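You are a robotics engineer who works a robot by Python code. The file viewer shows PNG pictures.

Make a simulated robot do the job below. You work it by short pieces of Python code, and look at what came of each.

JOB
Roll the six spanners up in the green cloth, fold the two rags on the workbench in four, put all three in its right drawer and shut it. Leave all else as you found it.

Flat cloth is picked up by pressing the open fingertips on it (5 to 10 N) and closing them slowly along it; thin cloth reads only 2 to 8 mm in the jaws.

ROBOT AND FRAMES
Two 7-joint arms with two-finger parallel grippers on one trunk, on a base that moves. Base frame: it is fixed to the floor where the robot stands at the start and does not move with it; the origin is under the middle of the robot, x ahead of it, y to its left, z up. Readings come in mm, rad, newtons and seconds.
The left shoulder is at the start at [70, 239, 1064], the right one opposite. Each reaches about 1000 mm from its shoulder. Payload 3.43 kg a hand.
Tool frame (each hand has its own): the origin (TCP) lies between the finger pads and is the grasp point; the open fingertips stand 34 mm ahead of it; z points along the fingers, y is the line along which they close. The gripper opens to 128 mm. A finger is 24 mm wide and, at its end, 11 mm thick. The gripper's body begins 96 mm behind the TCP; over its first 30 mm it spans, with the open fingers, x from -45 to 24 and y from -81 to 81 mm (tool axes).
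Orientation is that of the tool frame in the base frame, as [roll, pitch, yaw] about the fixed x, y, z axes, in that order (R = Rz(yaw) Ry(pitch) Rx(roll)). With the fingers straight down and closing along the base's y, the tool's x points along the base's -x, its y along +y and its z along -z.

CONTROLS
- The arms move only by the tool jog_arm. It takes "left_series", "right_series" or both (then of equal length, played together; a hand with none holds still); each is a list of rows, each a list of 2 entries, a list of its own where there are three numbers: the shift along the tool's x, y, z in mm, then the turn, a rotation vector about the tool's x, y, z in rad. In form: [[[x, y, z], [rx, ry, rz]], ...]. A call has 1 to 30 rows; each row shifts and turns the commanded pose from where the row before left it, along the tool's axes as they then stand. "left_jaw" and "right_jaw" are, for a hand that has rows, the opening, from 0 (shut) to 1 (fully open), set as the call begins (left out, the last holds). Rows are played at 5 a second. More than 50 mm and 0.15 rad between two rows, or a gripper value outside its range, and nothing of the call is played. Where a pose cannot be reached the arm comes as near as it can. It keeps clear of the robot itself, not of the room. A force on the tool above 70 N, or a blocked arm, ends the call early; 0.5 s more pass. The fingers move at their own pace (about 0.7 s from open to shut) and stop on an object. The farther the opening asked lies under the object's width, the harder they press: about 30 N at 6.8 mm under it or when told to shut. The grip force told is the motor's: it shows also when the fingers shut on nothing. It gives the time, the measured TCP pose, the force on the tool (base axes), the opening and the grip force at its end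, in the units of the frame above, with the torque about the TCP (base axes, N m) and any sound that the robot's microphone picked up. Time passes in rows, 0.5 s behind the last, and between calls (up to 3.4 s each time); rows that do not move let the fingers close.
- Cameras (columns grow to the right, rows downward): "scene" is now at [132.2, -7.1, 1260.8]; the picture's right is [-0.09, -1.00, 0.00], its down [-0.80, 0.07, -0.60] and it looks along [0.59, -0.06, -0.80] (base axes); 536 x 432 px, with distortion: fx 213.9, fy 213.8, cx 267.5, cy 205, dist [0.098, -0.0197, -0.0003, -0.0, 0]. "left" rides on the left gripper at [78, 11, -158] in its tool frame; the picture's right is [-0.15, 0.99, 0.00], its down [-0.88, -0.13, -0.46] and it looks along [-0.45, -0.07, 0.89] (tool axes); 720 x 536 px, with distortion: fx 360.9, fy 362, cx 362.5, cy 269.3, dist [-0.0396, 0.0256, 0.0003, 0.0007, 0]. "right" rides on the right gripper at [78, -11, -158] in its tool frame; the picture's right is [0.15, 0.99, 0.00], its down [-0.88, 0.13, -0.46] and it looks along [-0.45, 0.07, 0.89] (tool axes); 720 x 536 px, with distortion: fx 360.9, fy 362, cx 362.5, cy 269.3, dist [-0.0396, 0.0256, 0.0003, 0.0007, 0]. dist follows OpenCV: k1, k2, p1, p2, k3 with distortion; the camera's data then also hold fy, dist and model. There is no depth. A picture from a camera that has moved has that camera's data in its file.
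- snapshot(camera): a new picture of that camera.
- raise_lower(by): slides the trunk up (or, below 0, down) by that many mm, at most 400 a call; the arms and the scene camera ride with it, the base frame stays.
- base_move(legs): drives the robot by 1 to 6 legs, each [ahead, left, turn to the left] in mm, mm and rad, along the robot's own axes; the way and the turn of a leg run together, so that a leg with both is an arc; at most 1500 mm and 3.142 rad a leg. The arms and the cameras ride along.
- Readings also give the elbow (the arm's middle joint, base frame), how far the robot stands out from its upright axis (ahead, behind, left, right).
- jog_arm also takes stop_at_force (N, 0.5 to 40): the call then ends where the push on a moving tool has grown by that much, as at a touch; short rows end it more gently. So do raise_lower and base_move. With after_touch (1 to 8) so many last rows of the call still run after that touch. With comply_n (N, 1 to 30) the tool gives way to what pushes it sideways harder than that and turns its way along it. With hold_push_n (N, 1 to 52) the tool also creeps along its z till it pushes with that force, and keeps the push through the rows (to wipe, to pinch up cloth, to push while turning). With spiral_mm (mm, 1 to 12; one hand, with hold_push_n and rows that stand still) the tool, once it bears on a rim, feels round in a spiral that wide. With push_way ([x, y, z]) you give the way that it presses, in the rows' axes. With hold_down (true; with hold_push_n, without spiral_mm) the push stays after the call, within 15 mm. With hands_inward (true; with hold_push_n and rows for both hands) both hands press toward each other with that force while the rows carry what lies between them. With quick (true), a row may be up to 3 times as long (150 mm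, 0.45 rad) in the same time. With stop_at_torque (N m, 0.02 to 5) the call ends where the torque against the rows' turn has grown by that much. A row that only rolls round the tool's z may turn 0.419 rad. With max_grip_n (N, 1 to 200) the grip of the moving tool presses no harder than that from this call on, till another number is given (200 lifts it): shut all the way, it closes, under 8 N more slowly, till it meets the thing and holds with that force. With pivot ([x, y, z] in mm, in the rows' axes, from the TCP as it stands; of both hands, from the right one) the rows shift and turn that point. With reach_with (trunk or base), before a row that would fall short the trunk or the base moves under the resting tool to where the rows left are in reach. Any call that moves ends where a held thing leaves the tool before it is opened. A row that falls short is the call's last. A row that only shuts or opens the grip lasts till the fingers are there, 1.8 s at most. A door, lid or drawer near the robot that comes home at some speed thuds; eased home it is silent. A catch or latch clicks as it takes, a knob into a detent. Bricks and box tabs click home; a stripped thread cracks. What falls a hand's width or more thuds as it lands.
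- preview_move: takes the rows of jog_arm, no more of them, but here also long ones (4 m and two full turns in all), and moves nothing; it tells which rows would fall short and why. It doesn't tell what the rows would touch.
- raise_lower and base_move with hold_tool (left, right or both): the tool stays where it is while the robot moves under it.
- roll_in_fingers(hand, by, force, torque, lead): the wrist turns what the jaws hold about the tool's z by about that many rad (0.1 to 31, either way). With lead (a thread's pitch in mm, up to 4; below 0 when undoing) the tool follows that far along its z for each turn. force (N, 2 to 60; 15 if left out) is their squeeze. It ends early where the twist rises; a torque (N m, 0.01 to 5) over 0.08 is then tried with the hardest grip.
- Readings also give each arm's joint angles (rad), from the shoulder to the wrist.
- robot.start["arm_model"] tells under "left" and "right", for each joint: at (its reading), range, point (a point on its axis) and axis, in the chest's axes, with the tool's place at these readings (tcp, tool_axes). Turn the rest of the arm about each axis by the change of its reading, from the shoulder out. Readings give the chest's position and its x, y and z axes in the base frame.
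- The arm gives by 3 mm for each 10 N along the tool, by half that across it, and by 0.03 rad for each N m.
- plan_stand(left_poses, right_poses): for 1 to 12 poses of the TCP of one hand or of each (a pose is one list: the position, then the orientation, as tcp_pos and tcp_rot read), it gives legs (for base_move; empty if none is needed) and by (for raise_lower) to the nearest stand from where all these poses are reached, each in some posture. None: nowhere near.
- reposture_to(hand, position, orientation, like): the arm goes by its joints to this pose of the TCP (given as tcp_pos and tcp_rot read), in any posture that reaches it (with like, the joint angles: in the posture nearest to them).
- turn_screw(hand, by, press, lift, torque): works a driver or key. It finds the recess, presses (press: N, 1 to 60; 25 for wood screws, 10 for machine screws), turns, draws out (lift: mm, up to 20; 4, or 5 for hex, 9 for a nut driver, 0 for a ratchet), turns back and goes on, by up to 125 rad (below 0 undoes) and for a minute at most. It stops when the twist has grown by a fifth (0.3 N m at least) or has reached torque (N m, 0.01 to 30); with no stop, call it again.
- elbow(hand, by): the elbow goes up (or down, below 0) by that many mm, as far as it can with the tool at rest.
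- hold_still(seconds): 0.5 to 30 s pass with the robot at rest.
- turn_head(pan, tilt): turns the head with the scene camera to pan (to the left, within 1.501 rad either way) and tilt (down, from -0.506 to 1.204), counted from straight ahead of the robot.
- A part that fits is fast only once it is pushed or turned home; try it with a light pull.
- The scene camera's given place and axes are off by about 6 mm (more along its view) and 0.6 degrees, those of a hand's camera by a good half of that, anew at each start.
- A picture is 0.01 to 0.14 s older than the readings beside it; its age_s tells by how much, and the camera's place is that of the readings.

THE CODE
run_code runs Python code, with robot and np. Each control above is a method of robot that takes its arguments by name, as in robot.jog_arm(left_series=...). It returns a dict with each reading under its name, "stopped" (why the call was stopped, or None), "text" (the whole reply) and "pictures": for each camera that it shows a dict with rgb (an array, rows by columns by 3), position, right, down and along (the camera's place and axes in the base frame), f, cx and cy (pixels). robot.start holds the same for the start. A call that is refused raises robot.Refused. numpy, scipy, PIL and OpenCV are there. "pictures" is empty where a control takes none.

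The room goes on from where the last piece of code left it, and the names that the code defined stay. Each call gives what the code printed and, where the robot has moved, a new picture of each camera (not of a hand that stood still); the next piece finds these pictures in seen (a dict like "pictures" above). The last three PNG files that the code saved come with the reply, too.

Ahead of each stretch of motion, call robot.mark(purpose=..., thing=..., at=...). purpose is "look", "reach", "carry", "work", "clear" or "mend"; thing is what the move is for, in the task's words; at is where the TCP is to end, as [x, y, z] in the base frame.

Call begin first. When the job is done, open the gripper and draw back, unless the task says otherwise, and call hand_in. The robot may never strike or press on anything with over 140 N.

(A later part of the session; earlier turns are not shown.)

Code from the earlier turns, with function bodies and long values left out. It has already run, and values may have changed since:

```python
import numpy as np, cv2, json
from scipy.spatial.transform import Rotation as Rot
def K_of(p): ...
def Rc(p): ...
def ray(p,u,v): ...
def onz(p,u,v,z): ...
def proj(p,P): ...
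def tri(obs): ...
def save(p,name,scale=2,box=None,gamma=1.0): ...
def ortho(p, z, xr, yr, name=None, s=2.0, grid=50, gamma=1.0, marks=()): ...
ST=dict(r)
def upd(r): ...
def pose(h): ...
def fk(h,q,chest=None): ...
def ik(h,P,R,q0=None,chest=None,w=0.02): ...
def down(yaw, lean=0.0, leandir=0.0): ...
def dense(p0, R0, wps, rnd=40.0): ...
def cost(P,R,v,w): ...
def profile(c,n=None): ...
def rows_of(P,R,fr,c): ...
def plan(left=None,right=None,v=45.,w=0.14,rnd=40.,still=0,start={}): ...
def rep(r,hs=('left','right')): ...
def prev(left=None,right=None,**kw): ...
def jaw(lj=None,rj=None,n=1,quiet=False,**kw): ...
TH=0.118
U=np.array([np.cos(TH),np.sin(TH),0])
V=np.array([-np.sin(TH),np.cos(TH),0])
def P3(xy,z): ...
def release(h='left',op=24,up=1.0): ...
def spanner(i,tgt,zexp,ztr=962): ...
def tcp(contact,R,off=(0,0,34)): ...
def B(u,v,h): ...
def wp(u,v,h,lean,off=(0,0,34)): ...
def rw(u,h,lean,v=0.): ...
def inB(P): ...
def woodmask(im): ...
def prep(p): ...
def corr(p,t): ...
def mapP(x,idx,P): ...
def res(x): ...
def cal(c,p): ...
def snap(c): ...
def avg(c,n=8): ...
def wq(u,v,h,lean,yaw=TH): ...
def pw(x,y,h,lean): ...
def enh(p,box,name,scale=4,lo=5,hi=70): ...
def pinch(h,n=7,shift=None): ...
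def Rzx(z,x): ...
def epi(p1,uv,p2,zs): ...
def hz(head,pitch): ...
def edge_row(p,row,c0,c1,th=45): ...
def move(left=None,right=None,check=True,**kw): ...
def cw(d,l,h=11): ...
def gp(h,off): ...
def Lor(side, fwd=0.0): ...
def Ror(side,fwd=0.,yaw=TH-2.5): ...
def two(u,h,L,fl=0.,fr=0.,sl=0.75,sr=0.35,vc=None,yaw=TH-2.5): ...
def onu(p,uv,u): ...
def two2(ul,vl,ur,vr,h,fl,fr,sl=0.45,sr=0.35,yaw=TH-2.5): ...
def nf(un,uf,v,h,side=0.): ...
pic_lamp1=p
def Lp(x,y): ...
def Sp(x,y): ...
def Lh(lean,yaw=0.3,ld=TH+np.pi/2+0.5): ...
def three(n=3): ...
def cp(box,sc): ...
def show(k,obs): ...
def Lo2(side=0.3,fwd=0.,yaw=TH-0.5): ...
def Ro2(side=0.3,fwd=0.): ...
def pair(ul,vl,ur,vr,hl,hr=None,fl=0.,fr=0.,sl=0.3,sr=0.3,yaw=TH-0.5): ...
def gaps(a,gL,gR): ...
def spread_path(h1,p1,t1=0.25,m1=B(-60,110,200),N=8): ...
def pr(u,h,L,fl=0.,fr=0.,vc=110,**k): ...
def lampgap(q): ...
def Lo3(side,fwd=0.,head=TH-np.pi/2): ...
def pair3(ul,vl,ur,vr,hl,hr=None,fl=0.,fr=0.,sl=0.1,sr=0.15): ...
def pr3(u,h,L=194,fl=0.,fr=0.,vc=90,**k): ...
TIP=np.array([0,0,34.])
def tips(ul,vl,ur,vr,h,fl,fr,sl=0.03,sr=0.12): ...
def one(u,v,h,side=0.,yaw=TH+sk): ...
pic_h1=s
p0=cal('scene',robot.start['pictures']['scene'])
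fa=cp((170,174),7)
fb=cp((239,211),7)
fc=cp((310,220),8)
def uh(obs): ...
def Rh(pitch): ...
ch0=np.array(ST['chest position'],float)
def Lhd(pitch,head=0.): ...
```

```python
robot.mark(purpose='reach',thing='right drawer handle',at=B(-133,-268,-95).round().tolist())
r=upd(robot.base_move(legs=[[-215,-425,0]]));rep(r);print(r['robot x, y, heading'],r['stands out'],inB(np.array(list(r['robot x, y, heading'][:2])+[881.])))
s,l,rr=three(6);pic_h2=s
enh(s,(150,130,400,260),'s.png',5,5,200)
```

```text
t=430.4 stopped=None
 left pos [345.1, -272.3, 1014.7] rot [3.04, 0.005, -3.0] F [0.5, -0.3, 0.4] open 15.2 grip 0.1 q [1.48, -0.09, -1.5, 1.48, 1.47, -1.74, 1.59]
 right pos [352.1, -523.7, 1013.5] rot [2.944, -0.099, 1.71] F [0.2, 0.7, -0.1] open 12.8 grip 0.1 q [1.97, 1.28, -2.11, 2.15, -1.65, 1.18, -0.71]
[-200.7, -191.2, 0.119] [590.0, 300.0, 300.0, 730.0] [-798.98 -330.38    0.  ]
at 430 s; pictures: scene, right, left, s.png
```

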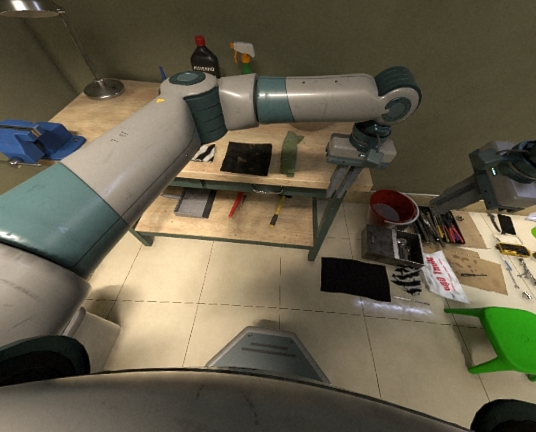

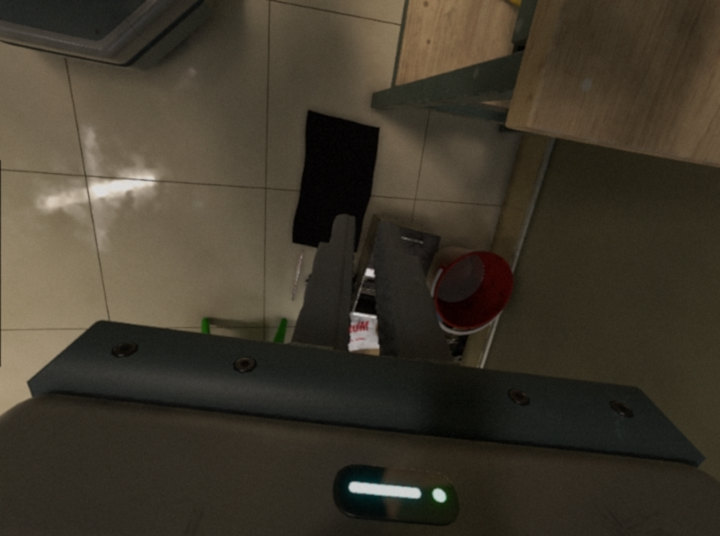

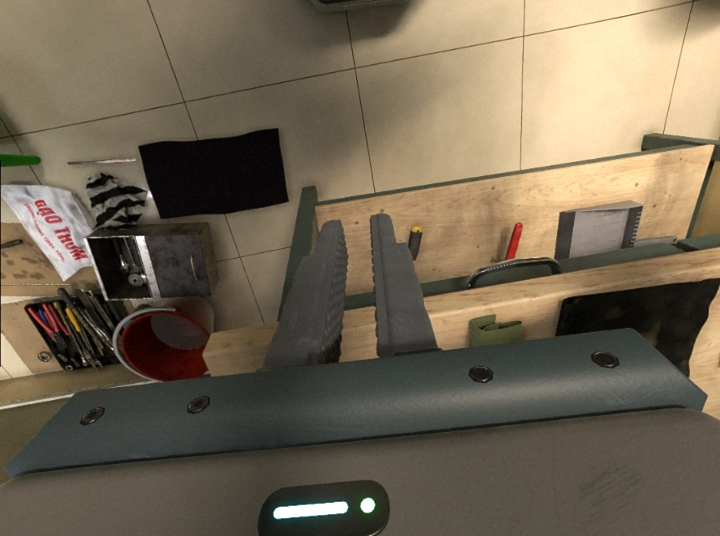

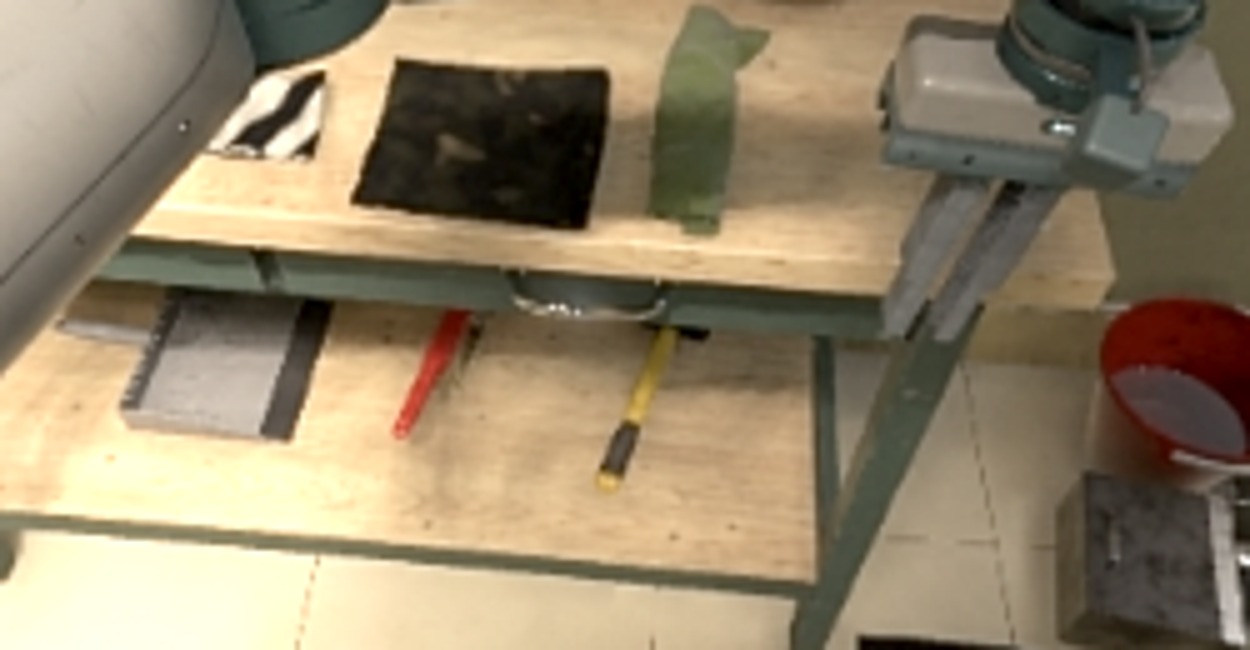

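```python
fd=cp((150,130),5)
enh(l,(450,230,590,310),'l.png',8,0,170)
print('handle',uh([(p0,*fa(710,260)),(pic_lamp1,*fb(685,268)),(pic_h1,*fc(640,284)),(s,*fd(588,312)),(l,516,263)]))
print('bench edge',inB(onz(l,500,305,880)),inB(onz(s,*fd(800,250),880)))
print('dark corners',inB(onz(s,*fd(353,202),885)),inB(onz(s,*fd(588,227),885)))
Rg=Lhd(0.45)
def hp(u,v,h,R,zc=16): return (tcp(B(u,v,h),R,(0,0,zc)),R)
Rmid=Rot.from_rotvec(V*-0.5)*down(TH-0.8)
path=[(tcp(B(-235,-360,20),Rmid),Rmid),hp(-117-62*np.cos(.45),-270,-103+62*np.sin(.45),Rg),hp(-117,-270,-103,Rg),hp(-117-300,-270,-103,Rg)]
a=plan(path,v=50,w=0.15,rnd=10);print(len(a['left_series']))
prev(path,rnd=10)
```

```text
handle (array([-115.9, -103.5]), array([ 0.2, -0.6,  0.4, -0.2,  0.2]), [-272, -270, -270, -269, -264])
bench edge [-130.02 -332.95   -1.  ] [-125.07 -422.78   -1.  ]
dark corners [-119.09  -96.67    4.  ] [-123.93 -270.27    4.  ]
22
every row is in reach
at 430 s; pictures: scene, l.png
```

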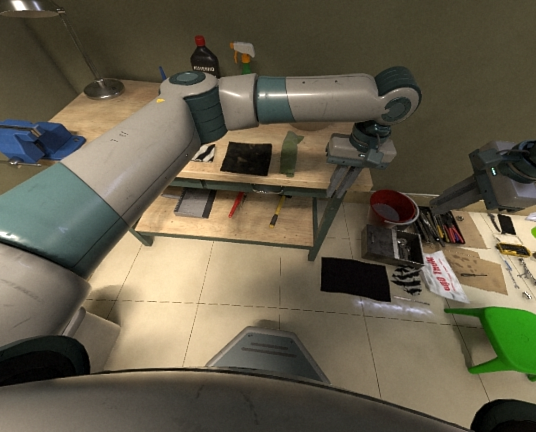

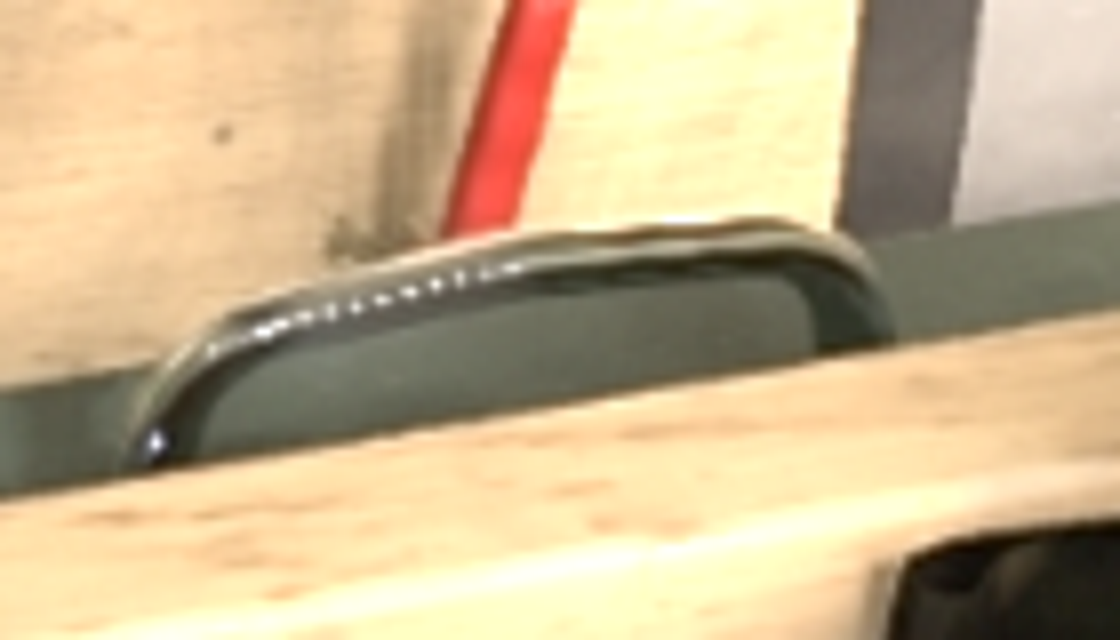

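```python
pre=hp(-116-55*np.cos(.45),-268,-103.5+55*np.sin(.45),Rg)
robot.mark(purpose='reach',thing='right drawer handle',at=hp(-116,-268,-103.5,Rg)[0].round().tolist())
r=move(left=[(tcp(B(-240,-360,10),Rmid),Rmid),(pre[0]+Rg.apply([0,0,-35]),Rg),pre],lj=40,v=35,w=0.12,rnd=30);print(r['left_elbow'])
s,l,rr=three(4)
enh(l,(200,60,620,360),'l.png',3,0,170)
```

```text
t=434.7 stopped=None
 left pos [406.9, -54.9, 808.6] rot [2.021, -0.004, 1.688] F [1.4, 2.5, 1.0] open 40.3 grip 0.1 q [1.25, 0.27, -2.25, 1.86, -0.07, -1.57, 0.65] left joints allow a turn about the tool's z of: [4.014, -4.014]
[219.0, 192.0, 1114.0]
at 435 s; pictures: scene, left, l.png
```

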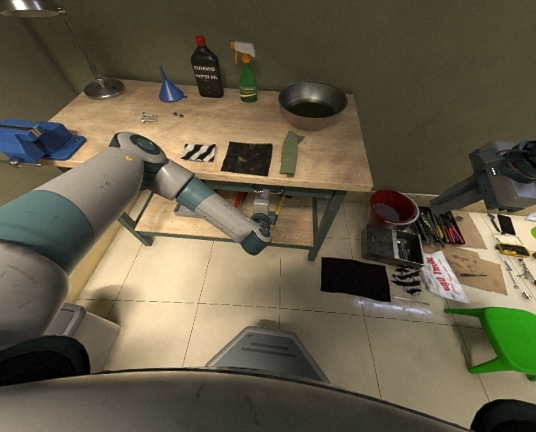

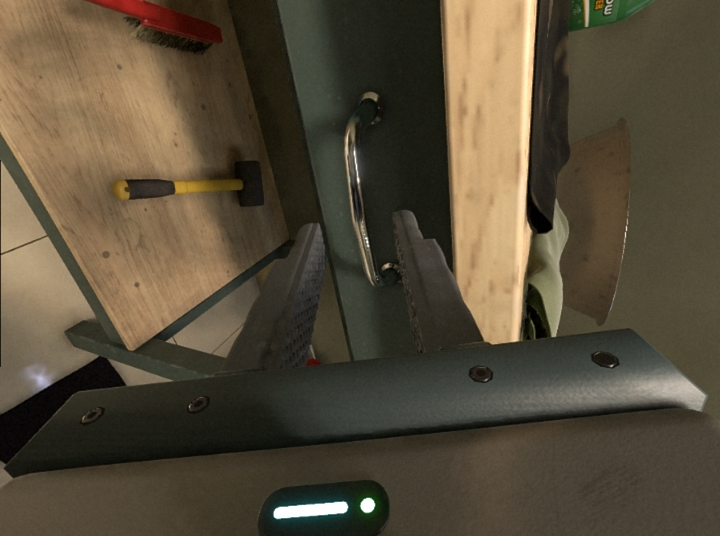

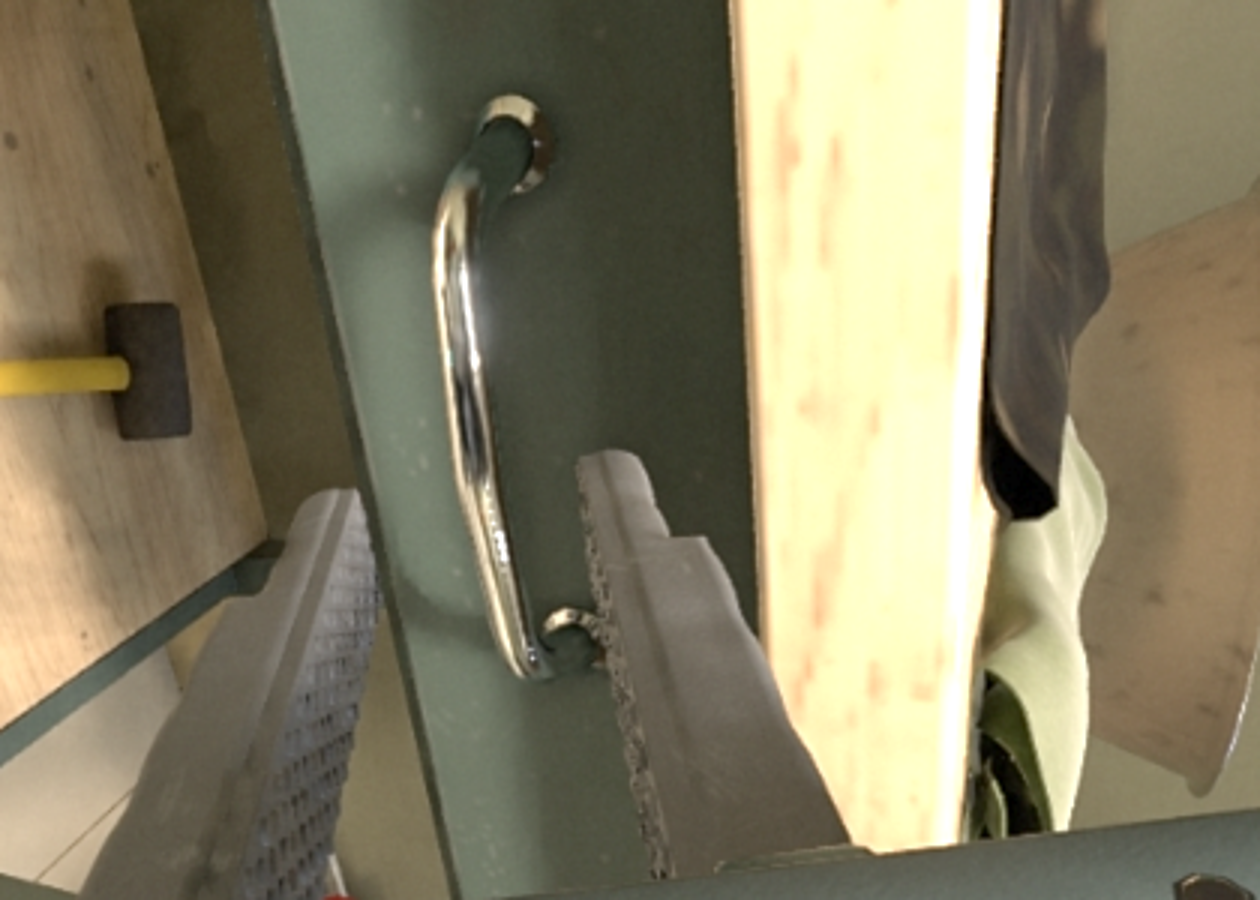

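```python
print('bar',inB(onz(l,358,215,881-103.5)),'posts',inB(onz(l,370,108,881-103.5)),inB(onz(l,391,274,881-103.5)))
print('slab bottom',uh([(p0,*fa(450,229)),(pic_lamp1,*fb(400,205)),(l,450,200)]))
print('drawer bottom',uh([(p0,*fa(450,297)),(pic_lamp1,*fb(400,214)),(l,314,180)]))
print('bar',uh([(p0,*fa(710,260)),(pic_lamp1,*fb(685,268)),(l,358,215)]))
g_=hp(-116,-268,-103.5,Rg,14)
r=move(left=[g_],v=20,stop_at_force=8)
r=jaw(lj=0,n=3,max_grip_n=200)
print(r['left_mean force'])
```

```text
bar [-117.64 -263.98 -103.5 ] posts [ -77.92 -202.72 -103.5 ] [ -78.87 -329.94 -103.5 ]
slab bottom (array([-130.5,  -38.8]), array([ 0.1, -0.1, -0. ]), [-177, -129, -250])
drawer bottom (array([ -71.1, -165.6]), array([-0.3,  0.2,  0.1]), [-169, -141, -252])
bar (array([-114.6, -105.3]), array([ 0.3, -0.2, -0.1]), [-272, -271, -265])
t=437.4 stopped=None
 left pos [457.8, -50.8, 783.2] rot [2.019, 0.0, 1.686] F [1.2, 2.0, 0.8] open 40.3 grip 0.0 q [1.19, 0.28, -2.17, 1.66, -0.1, -1.4, 0.6] left joints allow a turn about the tool's z of: [3.84, -4.014]
t=438.4 stopped=None
 left pos [458.4, -50.7, 784.4] rot [2.016, 0.0, 1.684] F [1.3, 1.8, 3.5] open 11.4 grip 29.7 q [1.19, 0.28, -2.17, 1.66, -0.11, -1.4, 0.6] left_mean force: [1.96, 2.01, 3.12] right_mean force: [0.12, 0.48, -0.34] left joints allow a turn about the tool's z of: [3.84, -4.014]
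[1.96, 2.01, 3.12]
at 438 s; pictures: scene, left
```

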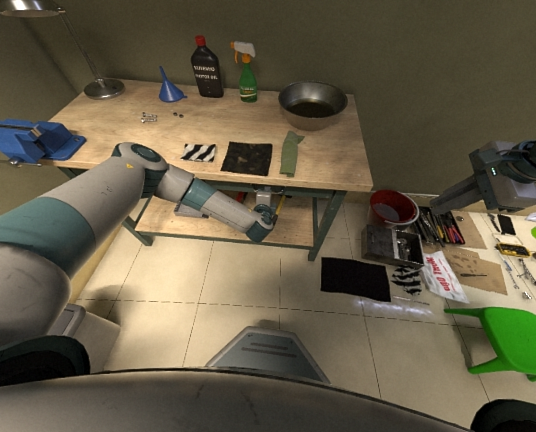

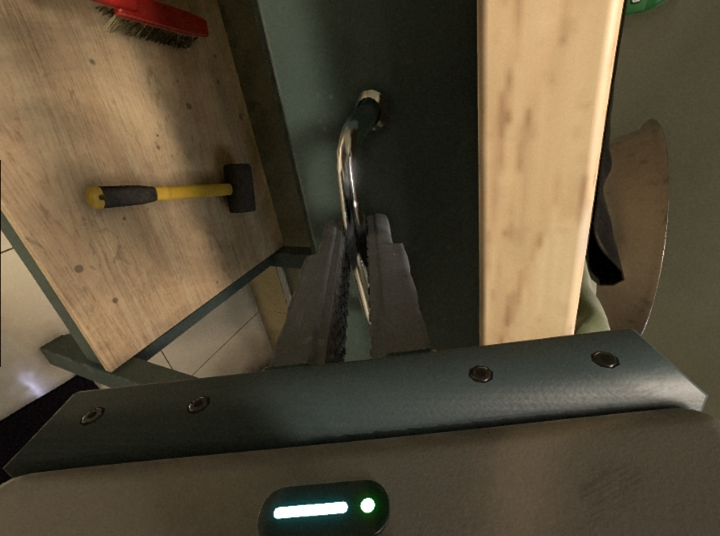

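```python
Ph,Rh0=pose('left')
robot.mark(purpose='work',thing='right drawer: pull it open',at=(Ph-U*290).round().tolist())
r=move(left=[(Ph-U*210+[0,0,0.5],Rh0)],v=20,comply_n=8,still=0)
print(r['text'][-600:])
P,_=pose('left');print(inB(P)-inB(Ph))
s=avg('scene',3);enh(s,(170,140,370,290),'s.png',6,5,200)
```

```text
t=441.5 stopped=None
 left pos [251.1, -76.7, 784.5] rot [2.014, -0.002, 1.682] F [6.1, 0.5, 0.4] open 11.4 grip 30.1 q [0.96, 0.29, -2.22, 2.07, -0.34, -1.92, 0.54] left joints allow a turn about the tool's z of: [4.014, -4.014]
2.944, -0.098, 1.712]
right_wrist_force: [0.3, 0.9, -0.3]
right_torque: [-0.14, 0.09, -0.06]
right_opening: 12.8
right_grip_force: 0.1
right_joint angles: [1.972, 1.278, -2.11, 2.152, -1.648, 1.176, -0.716]
right_elbow: [89.0, -802.0, 1309.0]
left joints allow a turn about the tool's z of: [4.014, -4.014]
trunk travel left (down, up): [-746.0, 194.0]
robot x, y, heading: [-200.7, -191.2, 0.119]
stands out: [560.0, 300.0, 410.0, 720.0]
chest position: [-195.3, -192.4, 1265.4]
chest axes: [[0.9929, 0.1185, -0.0036], [-0.1185, 0.993, 0.0019], [0.0038, -0.0014, 1.0]]
head pan, tilt: [0.101, 0.948]
[-208.92   -1.41    0.1 ]
at 442 s; pictures: scene, left, s.png
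```

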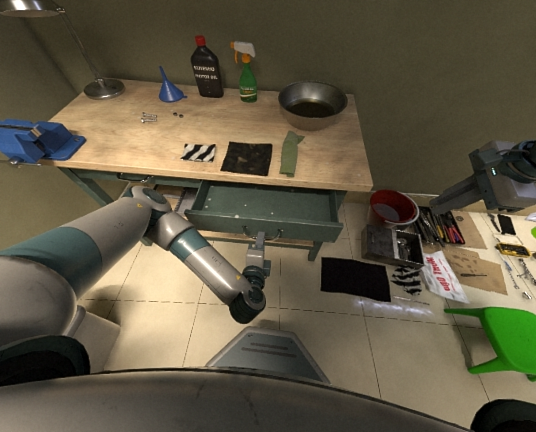

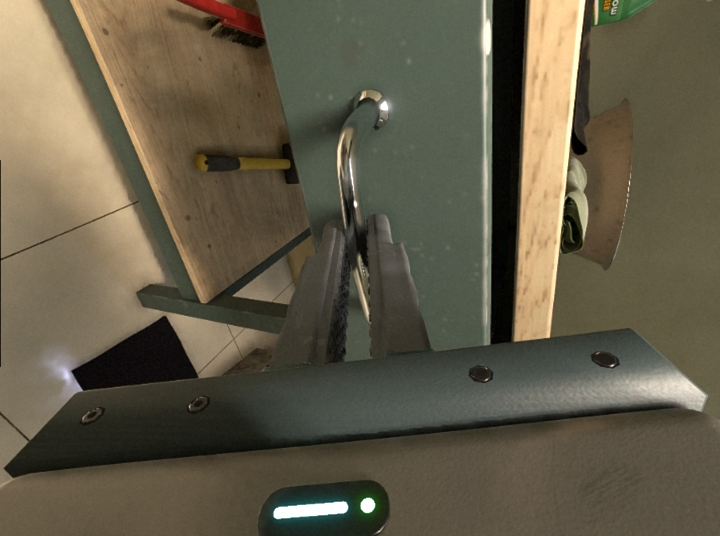

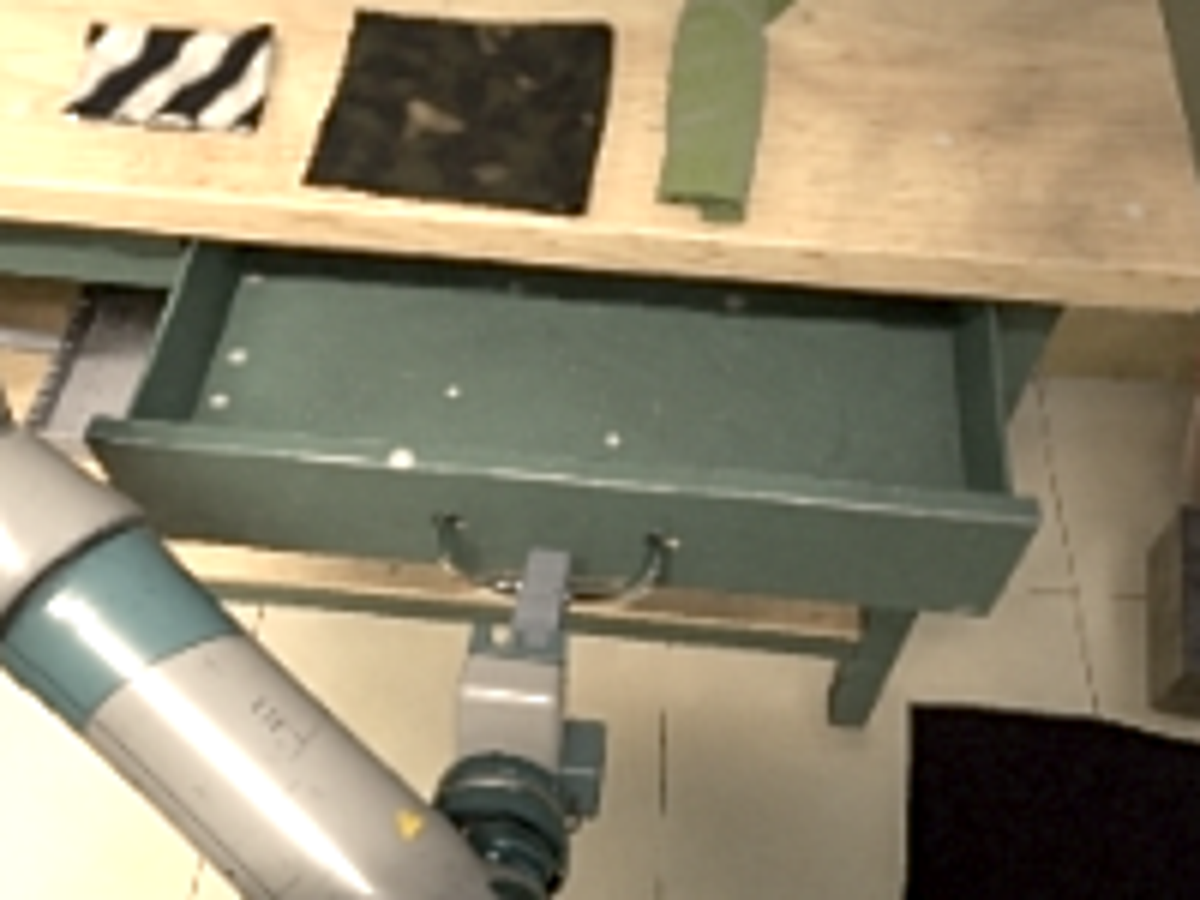

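```python
P,R=pose('left')
for d in(90,120,140,160):
    print(d,end=' ');prev([(P-U*d,R)])
fe=cp((170,140),6)
for nm,xy,z in[('front top L',(88,420),835),('front top R',(1037,502),835),('front inner',(560,462),835),('side L top',(190,240),830),('side R top',(995,310),830),('side L top near',(128,415),830),('side R near',(1007,490),830),('floor L',(198,415),730),('floor R',(965,487),730),('floor L far',(243,265),730),('floor R far',(955,330),730)]:
    print(nm,inB(onz(s,*fe(*xy),z)).round())
```

```text
90 every row is in reach
120 every row is in reach
140 every row is in reach
160 every row is in reach
front top L [-273.    1.  -46.]
front top R [-267. -535.  -46.]
front inner [-271. -271.  -46.]
side L top [-126.  -13.  -51.]
side R top [-127. -524.  -51.]
side L top near [-264.  -17.  -51.]
side R near [-258. -521.  -51.]
floor L [-195.  -13. -151.]
floor R [-194. -526. -151.]
floor L far [ -60.   -7. -151.]
floor R far [ -62. -526. -151.]
at 442 s; pictures: scene
```

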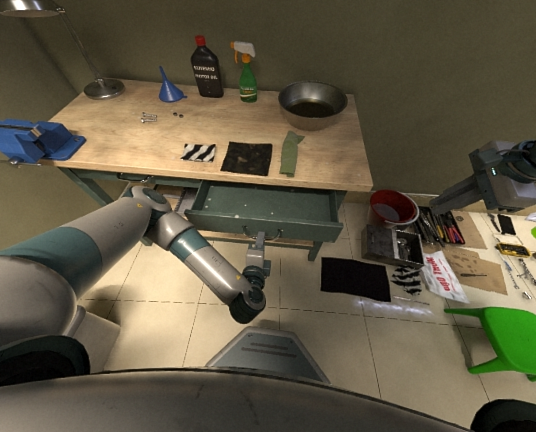

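```python
robot.mark(purpose='work',thing='right drawer: pull it open',at=(P-U*135).round().tolist())
r=move(left=[(P-U*135,R)],v=10,comply_n=8,stop_at_force=12)
P2,_=pose('left');print(inB(P2)-inB(Ph),r['left_elbow'],r['stands out'])
s=avg('scene',3);enh(s,(150,140,380,320),'s.png',5,5,200)
```

```text
t=447.5 stopped=None
 left pos [117.6, -93.5, 784.7] rot [2.016, -0.003, 1.682] F [6.4, 0.5, 0.9] open 11.4 grip 29.7 q [0.53, 0.36, -2.07, 2.18, -0.79, -2.04, 0.18] left joints allow a turn about the tool's z of: [3.142, -3.491]
[-343.47   -2.38    0.3 ] [20.0, 201.0, 903.0] [560.0, 300.0, 440.0, 720.0]
at 448 s; pictures: scene, left, s.png
```

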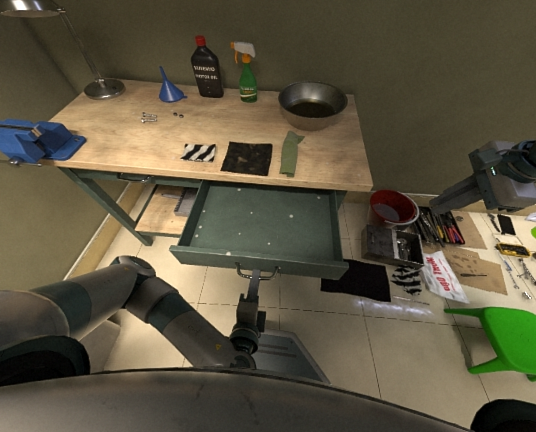

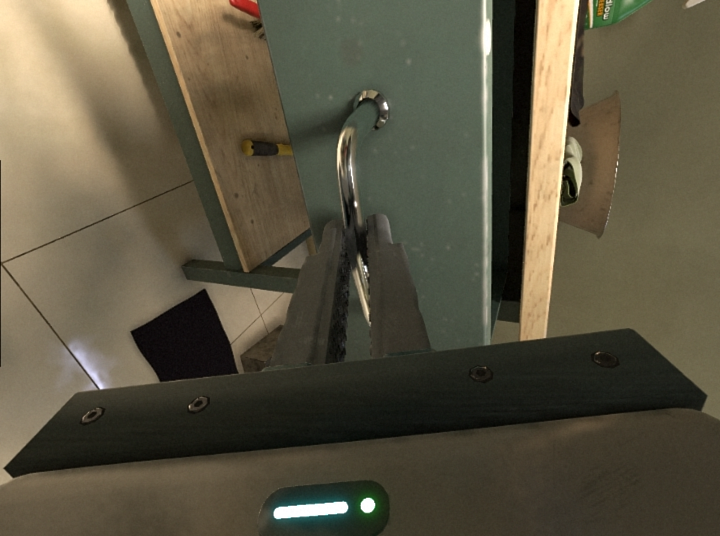

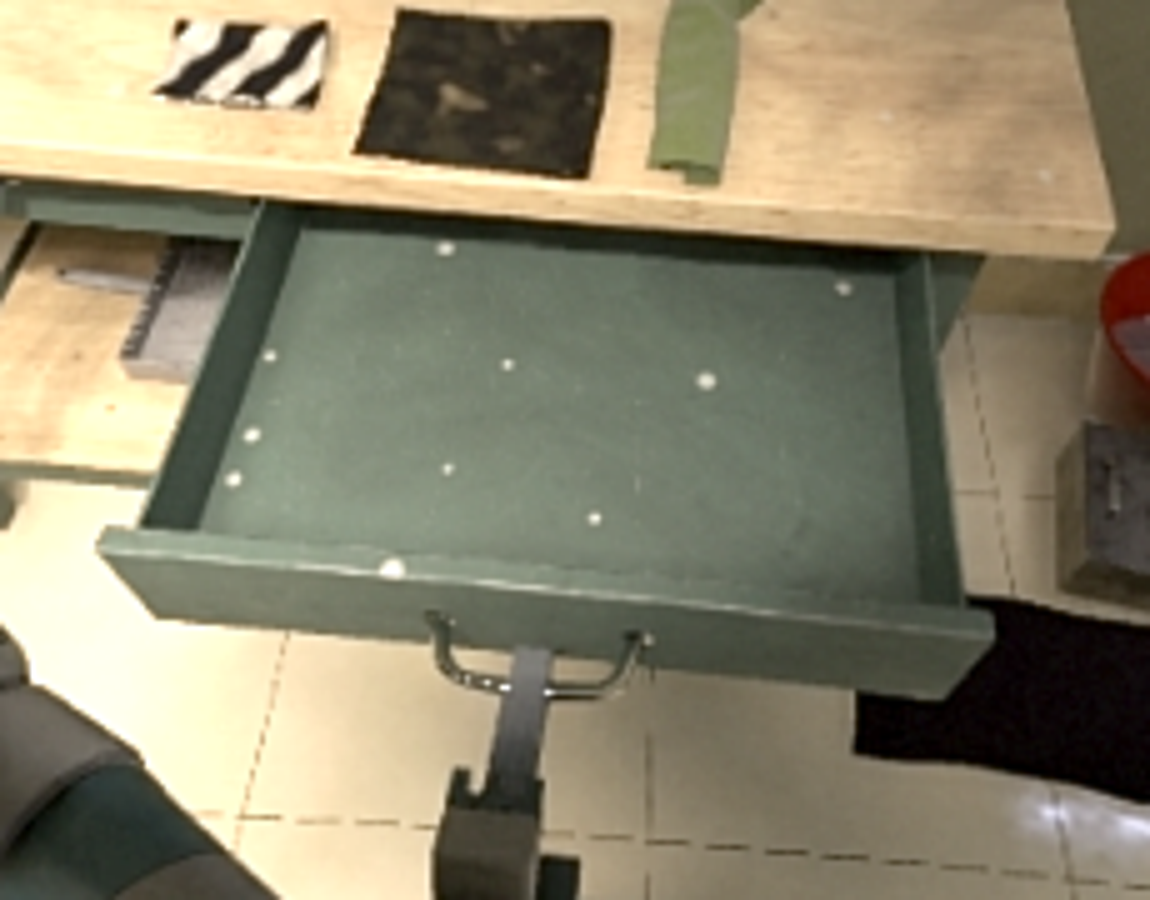

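```python
fe=cp((170,140),6);ff=cp((150,140),5)
s_open=s
sp=dict(s);sp['position']=np.array(s['position'])-U*134.55
for a,b in[((237,356),(252,435)),((218,402),(233,480)),((452,392),(447,468)),((613,439),(594,518))]:
    X,e=tri([(sp,*fe(*a)),(s,*ff(*b))]);print(inB(X).round(1),np.round(e,1))
for nm,xy,z in[('front inner L',(150,527),835),('front inner R',(960,605),835),('floor L',(200,527),735),('floor R',(918,600),735),('floor L far',(302,228),735),('floor R far',(893,278),735)]:
    print(nm,inB(onz(s,*ff(*xy),z)).round())
s=avg('scene',8);enh(s,(265,120,320,185),'s.png',14,20,200)
P,R=pose('left')
Rr=down(TH,0.15,TH+np.pi)
Ra=Rot.from_rotvec(V*-0.75)*down(TH-1.3);Rb=Rot.from_rotvec(V*-0.3)*down(TH-0.6)
path=[(P+R.apply([0,0,-32]),R),(tcp(B(-470,-268,10),Ra),Ra),(tcp(B(-260,-300,90),Rb),Rb),(tcp(B(-10,-340,95),Rr),Rr)]
q=None
for p_,r_ in path+[(tcp(B(8,-340,3),Rr),Rr)]:
    q,e1,e2=ik('left',p_,r_,q);print(q,round(e1),round(e2,2),inB(fk('left',q)[2][3]).round())
prev(path+[(tcp(B(8,-340,3),Rr),Rr)],rnd=20)
```

```text
[-273.7  -23.8 -156.6] [0.9 0.9]
[-310.   -19.1 -162.4] [0.8 0.8]
[-282.4 -177.3 -163.6] [0.4 0.4]
[-317.5 -294.5 -150.6] [0.6 0.6]
front inner L [-402.  -29.  -46.]
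front inner R [-397. -520.  -46.]
floor L [-357.  -15. -146.]
floor R [-354. -524. -146.]
floor L far [ -72.  -11. -146.]
floor R far [ -70. -522. -146.]
[ 0.35  0.4  -1.93  2.22 -0.95 -1.96  0.01] 0 0.0 [-599.   48.    1.]
[-0.1   0.07 -1.21  2.46 -0.98 -1.96 -0.62] 34 0.17 [-760.  -93.  -43.]
[ 0.26 -0.35 -0.4   2.23 -0.46 -1.96 -0.5 ] 37 0.33 [-597. -251.    9.]
[ 1.13 -0.35 -0.07  0.87 -0.14 -1.88  0.29] 0 0.0 [-352. -241.  244.]
[ 1.11 -0.33 -0.06  0.63 -0.13 -1.62  0.31] 0 0.0 [-352. -234.  237.]
left hand would fall short: row 2, 3, 4, 5, 6, 7, 8 (row 2: joint 4, 6 at its end (1 is at the shoulder); short by 15.0 mm and 0.052 rad; another posture of the arm reaches the last pose; with reach_with the robot looks for a place from which the rows are in reach)
at 448 s; pictures: scene, s.png
```

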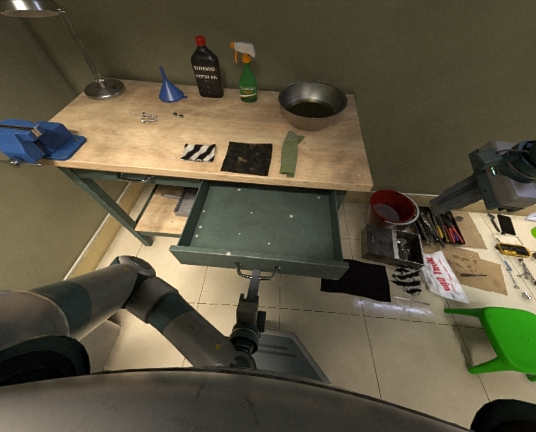

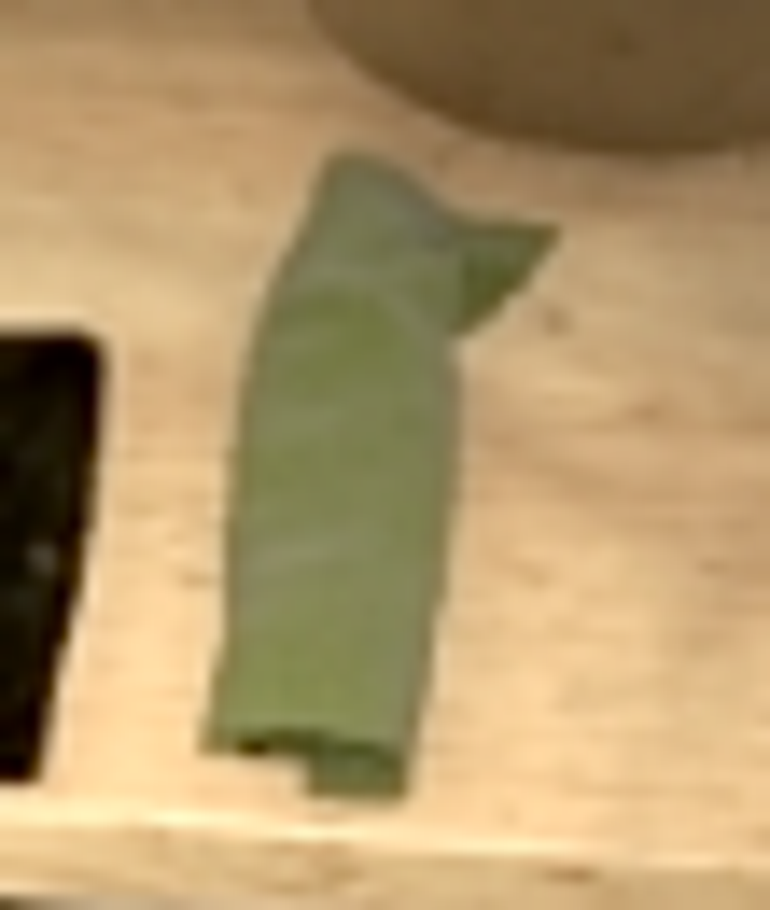

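```python
def Rp_(pitch,yaw): return Rot.from_rotvec(V*-(np.pi/2-pitch))*down(TH+yaw)
cands={}
for dv in(-310,-350):
  for h2 in(-95,-75):
    path=[(P+R.apply([0,0,-31]),R),(tcp(B(-492,dv,h2),Rp_(0.85,-1.57)),Rp_(0.85,-1.57)),(tcp(B(-480,dv-10,-55),Rp_(1.25,-1.45)),Rp_(1.25,-1.45)),(tcp(B(-425,-345,5),Rp_(1.45,-1.1)),Rp_(1.45,-1.1)),(tcp(B(-230,-342,70),Rp_(1.45,-0.5)),Rp_(1.45,-0.5)),(tcp(B(-5,-340,85),Rr),Rr)]
    cands[dv,h2]=path
    a=plan(path+[(tcp(B(8,-340,3),Rr),Rr)],v=40,w=0.13,rnd=20);print(dv,h2,len(a['left_series']),robot.preview_move(**a)['text'][:250])
q=None
for p_,r_ in cands[-350,-95]+[(tcp(B(8,-340,3),Rr),Rr)]:
    q,e1,e2=ik('left',p_,r_,q);print(q,round(e1),round(e2,2),inB(fk('left',q)[2][3]).round())
```

```text
-310 -95 25 left hand would fall short: row 7, 8, 9, 10, 11, 12, 13, 14, 15, 16, 17, 21, 22 (row 7: the arm would meet the robot's body; short by 16.0 mm and 0.122 rad; another posture of the arm reaches the last pose; with reach_with the robot looks for a place
-310 -75 25 left hand would fall short: row 6, 7, 8, 9, 10, 11, 12, 13, 14, 15, 16, 17, 18, 19, 20, 21 (row 6: the arm would meet the robot's body; short by 10.0 mm and 0.105 rad; another posture of the arm reaches the last pose; with reach_with the robot looks 
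-350 -95 25 left hand would fall short: row 7, 8, 9, 10, 11, 12, 13, 14, 15, 16, 17, 20, 21, 22 (row 7: the arm would meet the robot's body; short by 16.0 mm and 0.122 rad; another posture of the arm reaches the last pose; with reach_with the robot looks for a p
-350 -75 25 left hand would fall short: row 6, 7, 8, 9, 10, 11, 12, 13, 14, 15, 16, 17, 18, 19, 20, 21 (row 6: the arm would meet the robot's body; short by 10.0 mm and 0.105 rad; another posture of the arm reaches the last pose; with reach_with the robot looks 
[ 0.36  0.4  -1.93  2.22 -0.95 -1.96  0.02] 0 0.0 [-598.   48.    1.]
[ 0.1   0.18 -1.47  2.3  -0.65 -1.96 -0.4 ] 0 0.0 [-682.  -46.  -39.]
[-0.3  -0.35 -0.78  2.36 -0.72 -1.96 -1.21] 1 0.01 [-824. -261.    1.]
[-0.18 -0.35 -0.68  2.39 -0.61 -1.96 -0.91] 35 0.31 [-773. -258.   -9.]
[ 0.38 -0.35 -0.38  1.98 -0.31 -1.96 -0.25] 46 0.39 [-551. -250.   28.]
[ 1.14 -0.35 -0.06  0.83 -0.15 -1.84  0.29] 0 0.0 [-351. -241.  246.]
[ 1.11 -0.34 -0.05  0.63 -0.14 -1.62  0.3 ] 0 0.0 [-352. -235.  237.]
at 448 s; pictures: scene
```

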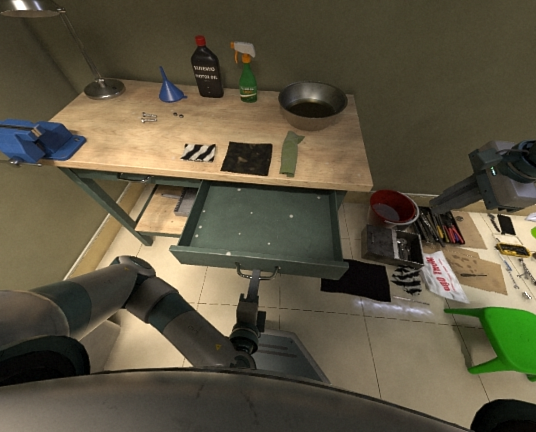

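```python
def Rq(pitch,head,yaw):
    # hand pointing along heading TH+head, pitched down; yaw as for down()
    return down(TH+yaw,np.pi/2-pitch,TH+head+np.pi)
print((Rq(0.45,0,-np.pi/2)*R.inv()).magnitude())
res=[]
for hd2,p2,v2 in[(-0.5,0.6,-290),(-0.7,0.6,-300),(-0.5,0.8,-270),(-0.8,0.8,-270),(-0.7,0.7,-230)]:
  for hd3,p3,v3 in[(-0.9,1.0,-300),(-1.2,1.0,-260),(-0.9,1.2,-230)]:
    ws=[((-497,v2,-95),Rq(p2,hd2,-1.57+hd2*0.5)),((-470,v3,-35),Rq(p3,hd3,-1.5)),((-360,-320,30),Rq(1.35,hd3,-1.0)),((-200,-338,75),Rq(1.42,-0.3,-0.45))]
    path=[(P+R.apply([0,0,-31]),R)]+[(tcp(B(*w_),r_),r_) for w_,r_ in ws]+[(tcp(B(-5,-340,85),Rr),Rr)]
    a=plan(path+[(tcp(B(8,-340,3),Rr),Rr)],v=40,w=0.13,rnd=20);tx=robot.preview_move(**a)['text']
    print(hd2,p2,v2,hd3,p3,v3,len(a['left_series']),tx[:130]);res.append((path,tx))
```

```text
0.008848302684366769
-0.5 0.6 -290 -0.9 1.0 -300 27 left hand would fall short: row 7, 8, 9, 10, 11, 12, 13, 14, 15, 16, 17, 18, 19, 21, 22, 23, 24 (row 7: joint 4 at its end (1 is a
-0.5 0.6 -290 -1.2 1.0 -260 28 left hand would fall short: row 7, 8, 9, 10, 11, 12, 13, 14, 15, 16, 17, 18, 19, 20, 21, 23, 24, 25 (row 7: joint 4 at its end (1 
-0.5 0.6 -290 -0.9 1.2 -230 27 left hand would fall short: row 7, 8, 9, 10, 11, 12, 13, 14, 15, 16, 17, 18, 19, 21, 22, 23, 24 (row 7: joint 4 at its end (1 is a
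-0.7 0.6 -300 -0.9 1.0 -300 28 left hand would fall short: row 8, 9, 10, 11, 12, 13, 14, 15, 16, 17, 18, 19, 20, 21, 22, 24, 25 (row 8: joint 4 at its end (1 is 
-0.7 0.6 -300 -1.2 1.0 -260 29 left hand would fall short: row 8, 9, 10, 11, 12, 13, 14, 15, 16, 17, 18, 19, 20, 21, 22, 23, 24, 25 (row 8: joint 4 at its end (1
-0.7 0.6 -300 -0.9 1.2 -230 29 left hand would fall short: row 8, 9, 10, 11, 12, 13, 14, 15, 16, 17, 18, 19, 20, 21, 22, 23, 26 (row 8: joint 4 at its end (1 is 
-0.5 0.8 -270 -0.9 1.0 -300 27 left hand would fall short: row 6, 7, 8, 9, 10, 11, 12, 13, 14, 15, 16, 18, 19, 20, 21, 22, 23, 24 (row 6: joint 4 at its end (1 i
-0.5 0.8 -270 -1.2 1.0 -260 28 left hand would fall short: row 6, 7, 8, 9, 10, 11, 12, 13, 15, 16, 17, 18, 19, 20, 21, 22, 23, 24, 25 (row 6: joint 4 at its end 
-0.5 0.8 -270 -0.9 1.2 -230 27 left hand would fall short: row 6, 7, 8, 9, 10, 11, 12, 13, 14, 15, 16, 17, 18, 19, 20, 21, 22, 23, 24 (row 6: joint 4 at its end 
-0.8 0.8 -270 -0.9 1.0 -300 28 left hand would fall short: row 7, 8, 9, 10, 11, 12, 13, 14, 15, 16, 17, 18, 19, 20, 21, 24, 25 (row 7: joint 4 at its end (1 is a
-0.8 0.8 -270 -1.2 1.0 -260 29 left hand would fall short: row 7, 8, 9, 10, 11, 12, 13, 14, 15, 16, 17, 18, 19, 20, 21, 22, 25, 26 (row 7: joint 4 at its end (1 
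-0.8 0.8 -270 -0.9 1.2 -230 28 left hand would fall short: row 7, 8, 9, 10, 11, 12, 13, 14, 15, 16, 17, 18, 19, 20, 21, 24, 25 (row 7: joint 4 at its end (1 is a
-0.7 0.7 -230 -0.9 1.0 -300 28 left hand would fall short: row 7, 8, 9, 10, 11, 12, 13, 14, 15, 16, 17, 18, 19, 20, 21, 22, 23, 24 (row 7: joint 4 at its end (1 
-0.7 0.7 -230 -1.2 1.0 -260 29 left hand would fall short: row 7, 8, 9, 10, 11, 12, 13, 14, 15, 16, 17, 18, 19, 20, 21, 22, 23, 24, 25 (row 7: joint 4 at its end
-0.7 0.7 -230 -0.9 1.2 -230 28 left hand would fall short: row 7, 8, 9, 10, 11, 12, 13, 14, 15, 16, 17, 18, 19, 20, 21, 22, 23, 24 (row 7: joint 4 at its end (1
at 448 s; pictures: scene
```

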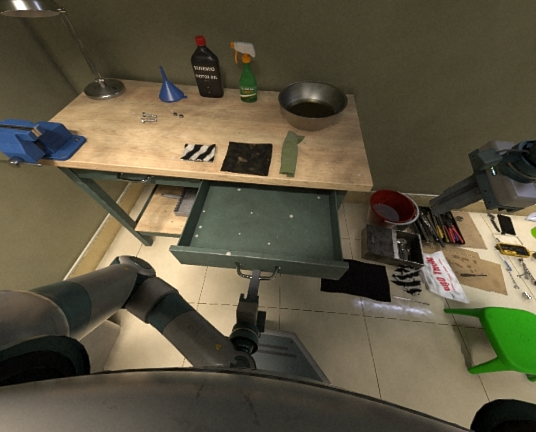

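```python
q=np.array(ST['left_joint angles']);P_,R_,pts_=fk('left',q)
Sh=pts_[1];La=np.linalg.norm(pts_[3]-Sh);Lb=np.linalg.norm(pts_[5]-pts_[3]);Lh_=np.linalg.norm(P_-pts_[5]);print(inB(Sh),La,Lb,Lh_,[inB(x).round() for x in pts_])
def bendmap(T,R):
    z=R.apply([0,0,1]);W=T-z*Lh_;d=np.linalg.norm(W-Sh);n=(W-Sh)/d
    a=(La**2-Lb**2+d*d)/(2*d);r_=np.sqrt(max(La**2-a*a,0))
    e1=V-n*(V@n);e1/=np.linalg.norm(e1);e2=U-n*(U@n)-e1*(U@e1);e2/=np.linalg.norm(e2)
    o=[]
    for sw in np.arange(-0.3,2.0,0.3):
        E=Sh+a*n+r_*(np.cos(sw)*e1+np.sin(sw)*e2);f=(W-E)/Lb;o.append('%.2f(%d)'%(np.arccos(f@z),inB(E)[2]))
    return 'd=%d '%d+' '.join(o)
print('now',bendmap(P,R))
for nm,w_,r_ in[('back',(-470,-268,-98),Rq(.45,0,-1.57)),('a',(-492,-310,-95),Rq(.85,0,-1.57)),('b',(-492,-268,-140),Rq(1.0,0,-1.57)),('b2',(-500,-268,-160),Rq(1.4,0,-1.57)),('c',(-497,-300,-95),Rq(.6,-0.7,-1.57)),('c2',(-497,-380,-95),Rq(.6,-0.7,-1.57)),('c3',(-480,-400,-30),Rq(.6,-0.9,-1.57)),('c4',(-380,-400,20),Rq(.8,-0.9,-1.57)),('up',(-470,-320,-15),Rq(.45,0,-1.57)),('fw',(-380,-320,-10),Rq(.6,0,-1.57))]:
    print(nm,bendmap(tcp(B(*w_),r_),r_))
```

```text
[-729.12  -92.44  385.22] 429.6007375647546 338.1885679525078 235.99566879618763 [array([-729., -169.,  385.]), array([-729.,  -92.,  385.]), array([-668.,  -47.,  282.]), array([-534.,   32.,   23.]), array([-577.,  -69.,   -4.]), array([-687., -270.,    6.]), array([-637., -270.,  -18.])]
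now d=421 1.35(-15) 1.59(-10) 1.82(6) 2.01(33) 2.16(67) 2.24(107) 2.23(147) 2.13(185)
back d=406 1.36(-10) 1.62(-12) 1.86(-2) 2.07(19) 2.24(50) 2.34(87) 2.33(128) 2.23(169)
a d=357 1.76(-36) 1.93(-25) 2.06(3) 2.13(47) 2.13(102) 2.05(163) 1.92(224) 1.75(281)
b d=357 1.73(-21) 1.83(0) 1.89(35) 1.90(81) 1.87(133) 1.78(188) 1.66(239) 1.52(283)
b2 d=377 1.85(3) 1.75(50) 1.62(108) 1.46(173) 1.29(237) 1.12(296) 0.95(345) 0.80(378)
c d=339 0.84(44) 1.00(60) 1.19(81) 1.39(105) 1.58(131) 1.75(156) 1.90(178) 2.02(195)
c2 d=363 0.98(-5) 1.13(6) 1.30(30) 1.47(63) 1.62(102) 1.75(144) 1.85(185) 1.90(222)
c3 d=314 1.09(-2) 1.15(30) 1.25(74) 1.36(126) 1.47(181) 1.58(234) 1.68(281) 1.75(316)
c4 d=330 1.40(73) 1.30(148) 1.21(231) 1.13(316) 1.08(394) 1.05(459) 1.06(504) 1.11(526)
up d=363 1.51(-32) 1.77(-36) 2.02(-21) 2.25(10) 2.42(55) 2.50(111) 2.45(172) 2.29(233)
fw d=355 1.80(-26) 1.97(10) 2.09(63) 2.16(128) 2.14(199) 2.06(270) 1.91(334) 1.73(386)
at 448 s; pictures: none, as the robot has not moved
```

```python
def bywrist(w,R): return (B(*w)+R.apply([0,0,Lh_]),R)
end=[(tcp(B(-5,-340,85),Rr),Rr)]
A1=[(P+R.apply([0,0,-30]),R),bywrist((-697,-238,42),Rq(0.6,-0.5,-1.75)),bywrist((-607,-300,125),Rq(0.85,-0.8,-1.6)),bywrist((-490,-330,245),Rq(1.15,-0.8,-1.2)),bywrist((-290,-335,330),Rq(1.4,-0.4,-0.6))]+end
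A2=[(P+R.apply([0,0,-30]),R),bywrist((-670,-268,55),Rq(0.95,0,-1.57)),bywrist((-570,-280,125),Rq(1.3,0,-1.45)),bywrist((-515,-310,225),Rq(1.45,0,-1.15)),bywrist((-430,-330,305),Rq(1.45,0,-0.85)),bywrist((-250,-338,340),Rq(1.42,0,-0.4))]+end
for A in(A1,A2):
    a=plan(A+[(tcp(B(8,-340,3),Rr),Rr)],v=40,w=0.13,rnd=20);tx=robot.preview_move(**a)['text'];print(len(a['left_series']),tx[:300])
    q=None
    for p_,r_ in A:
        q,e1,e2=ik('left',p_,r_,q);print(inB(p_+r_.apply(TIP)).round(),q,round(e1),round(e2,2),inB(fk('left',q)[2][3]).round())
```

```text
26 every row is in reach
[-468. -271.  -98.] [ 0.36  0.4  -1.93  2.22 -0.94 -1.96  0.02] 0 0.0 [-597.   48.    1.]
[-501. -345. -110.] [ 0.45  0.47 -1.98  2.32 -0.72 -1.58  0.15] 0 0.0 [-569.   74.   23.]
[-483. -428.  -78.] [ 0.56  0.31 -1.69  2.38 -0.08 -1.58  0.2 ] 0 0.0 [-511.   10.   29.]
[-413. -409.   -1.] [ 0.66  0.16 -1.22  2.35  0.53 -1.96  0.39] 0 0.0 [-456.  -52.   56.]
[-248. -353.   64.] [ 1.05  0.2  -1.08  1.9   1.   -1.96  0.8 ] 0 0.0 [-352.  -34.  188.]
[  -5. -340.   85.] [ 1.33 -0.04 -1.03  0.83  0.91 -1.67  0.72] 0 0.0 [-311. -137.  299.]
27 every row is in reach
[-468. -271.  -98.] [ 0.36  0.4  -1.93  2.22 -0.94 -1.96  0.02] 0 0.0 [-597.   48.    1.]
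[-513. -268. -165.] [ 0.31  0.44 -1.72  2.31 -0.39 -1.89  0.02] 0 0.0 [-610.   61.    2.]
[-498. -280. -135.] [ 0.56  0.39 -1.58  2.37  0.31 -1.96  0.25] 0 0.0 [-514.   42.   39.]
[-482. -310.  -43.] [ 0.92  0.27 -1.57  2.41  0.89 -1.96  0.85] 0 0.0 [-393.   -9.  131.]
[-397. -330.   37.] [ 1.1   0.24 -1.36  2.27  1.14 -1.96  1.03] 0 0.0 [-349.  -19.  200.]
[-209. -338.   73.] [ 1.22  0.24 -1.23  1.77  1.11 -1.85  0.98] 0 0.0 [-328.  -22.  249.]
[  -5. -340.   85.] [ 1.38 -0.01 -1.19  0.83  1.07 -1.6   0.76] 0 0.0 [-306. -128.  317.]
at 448 s; pictures: scene
```

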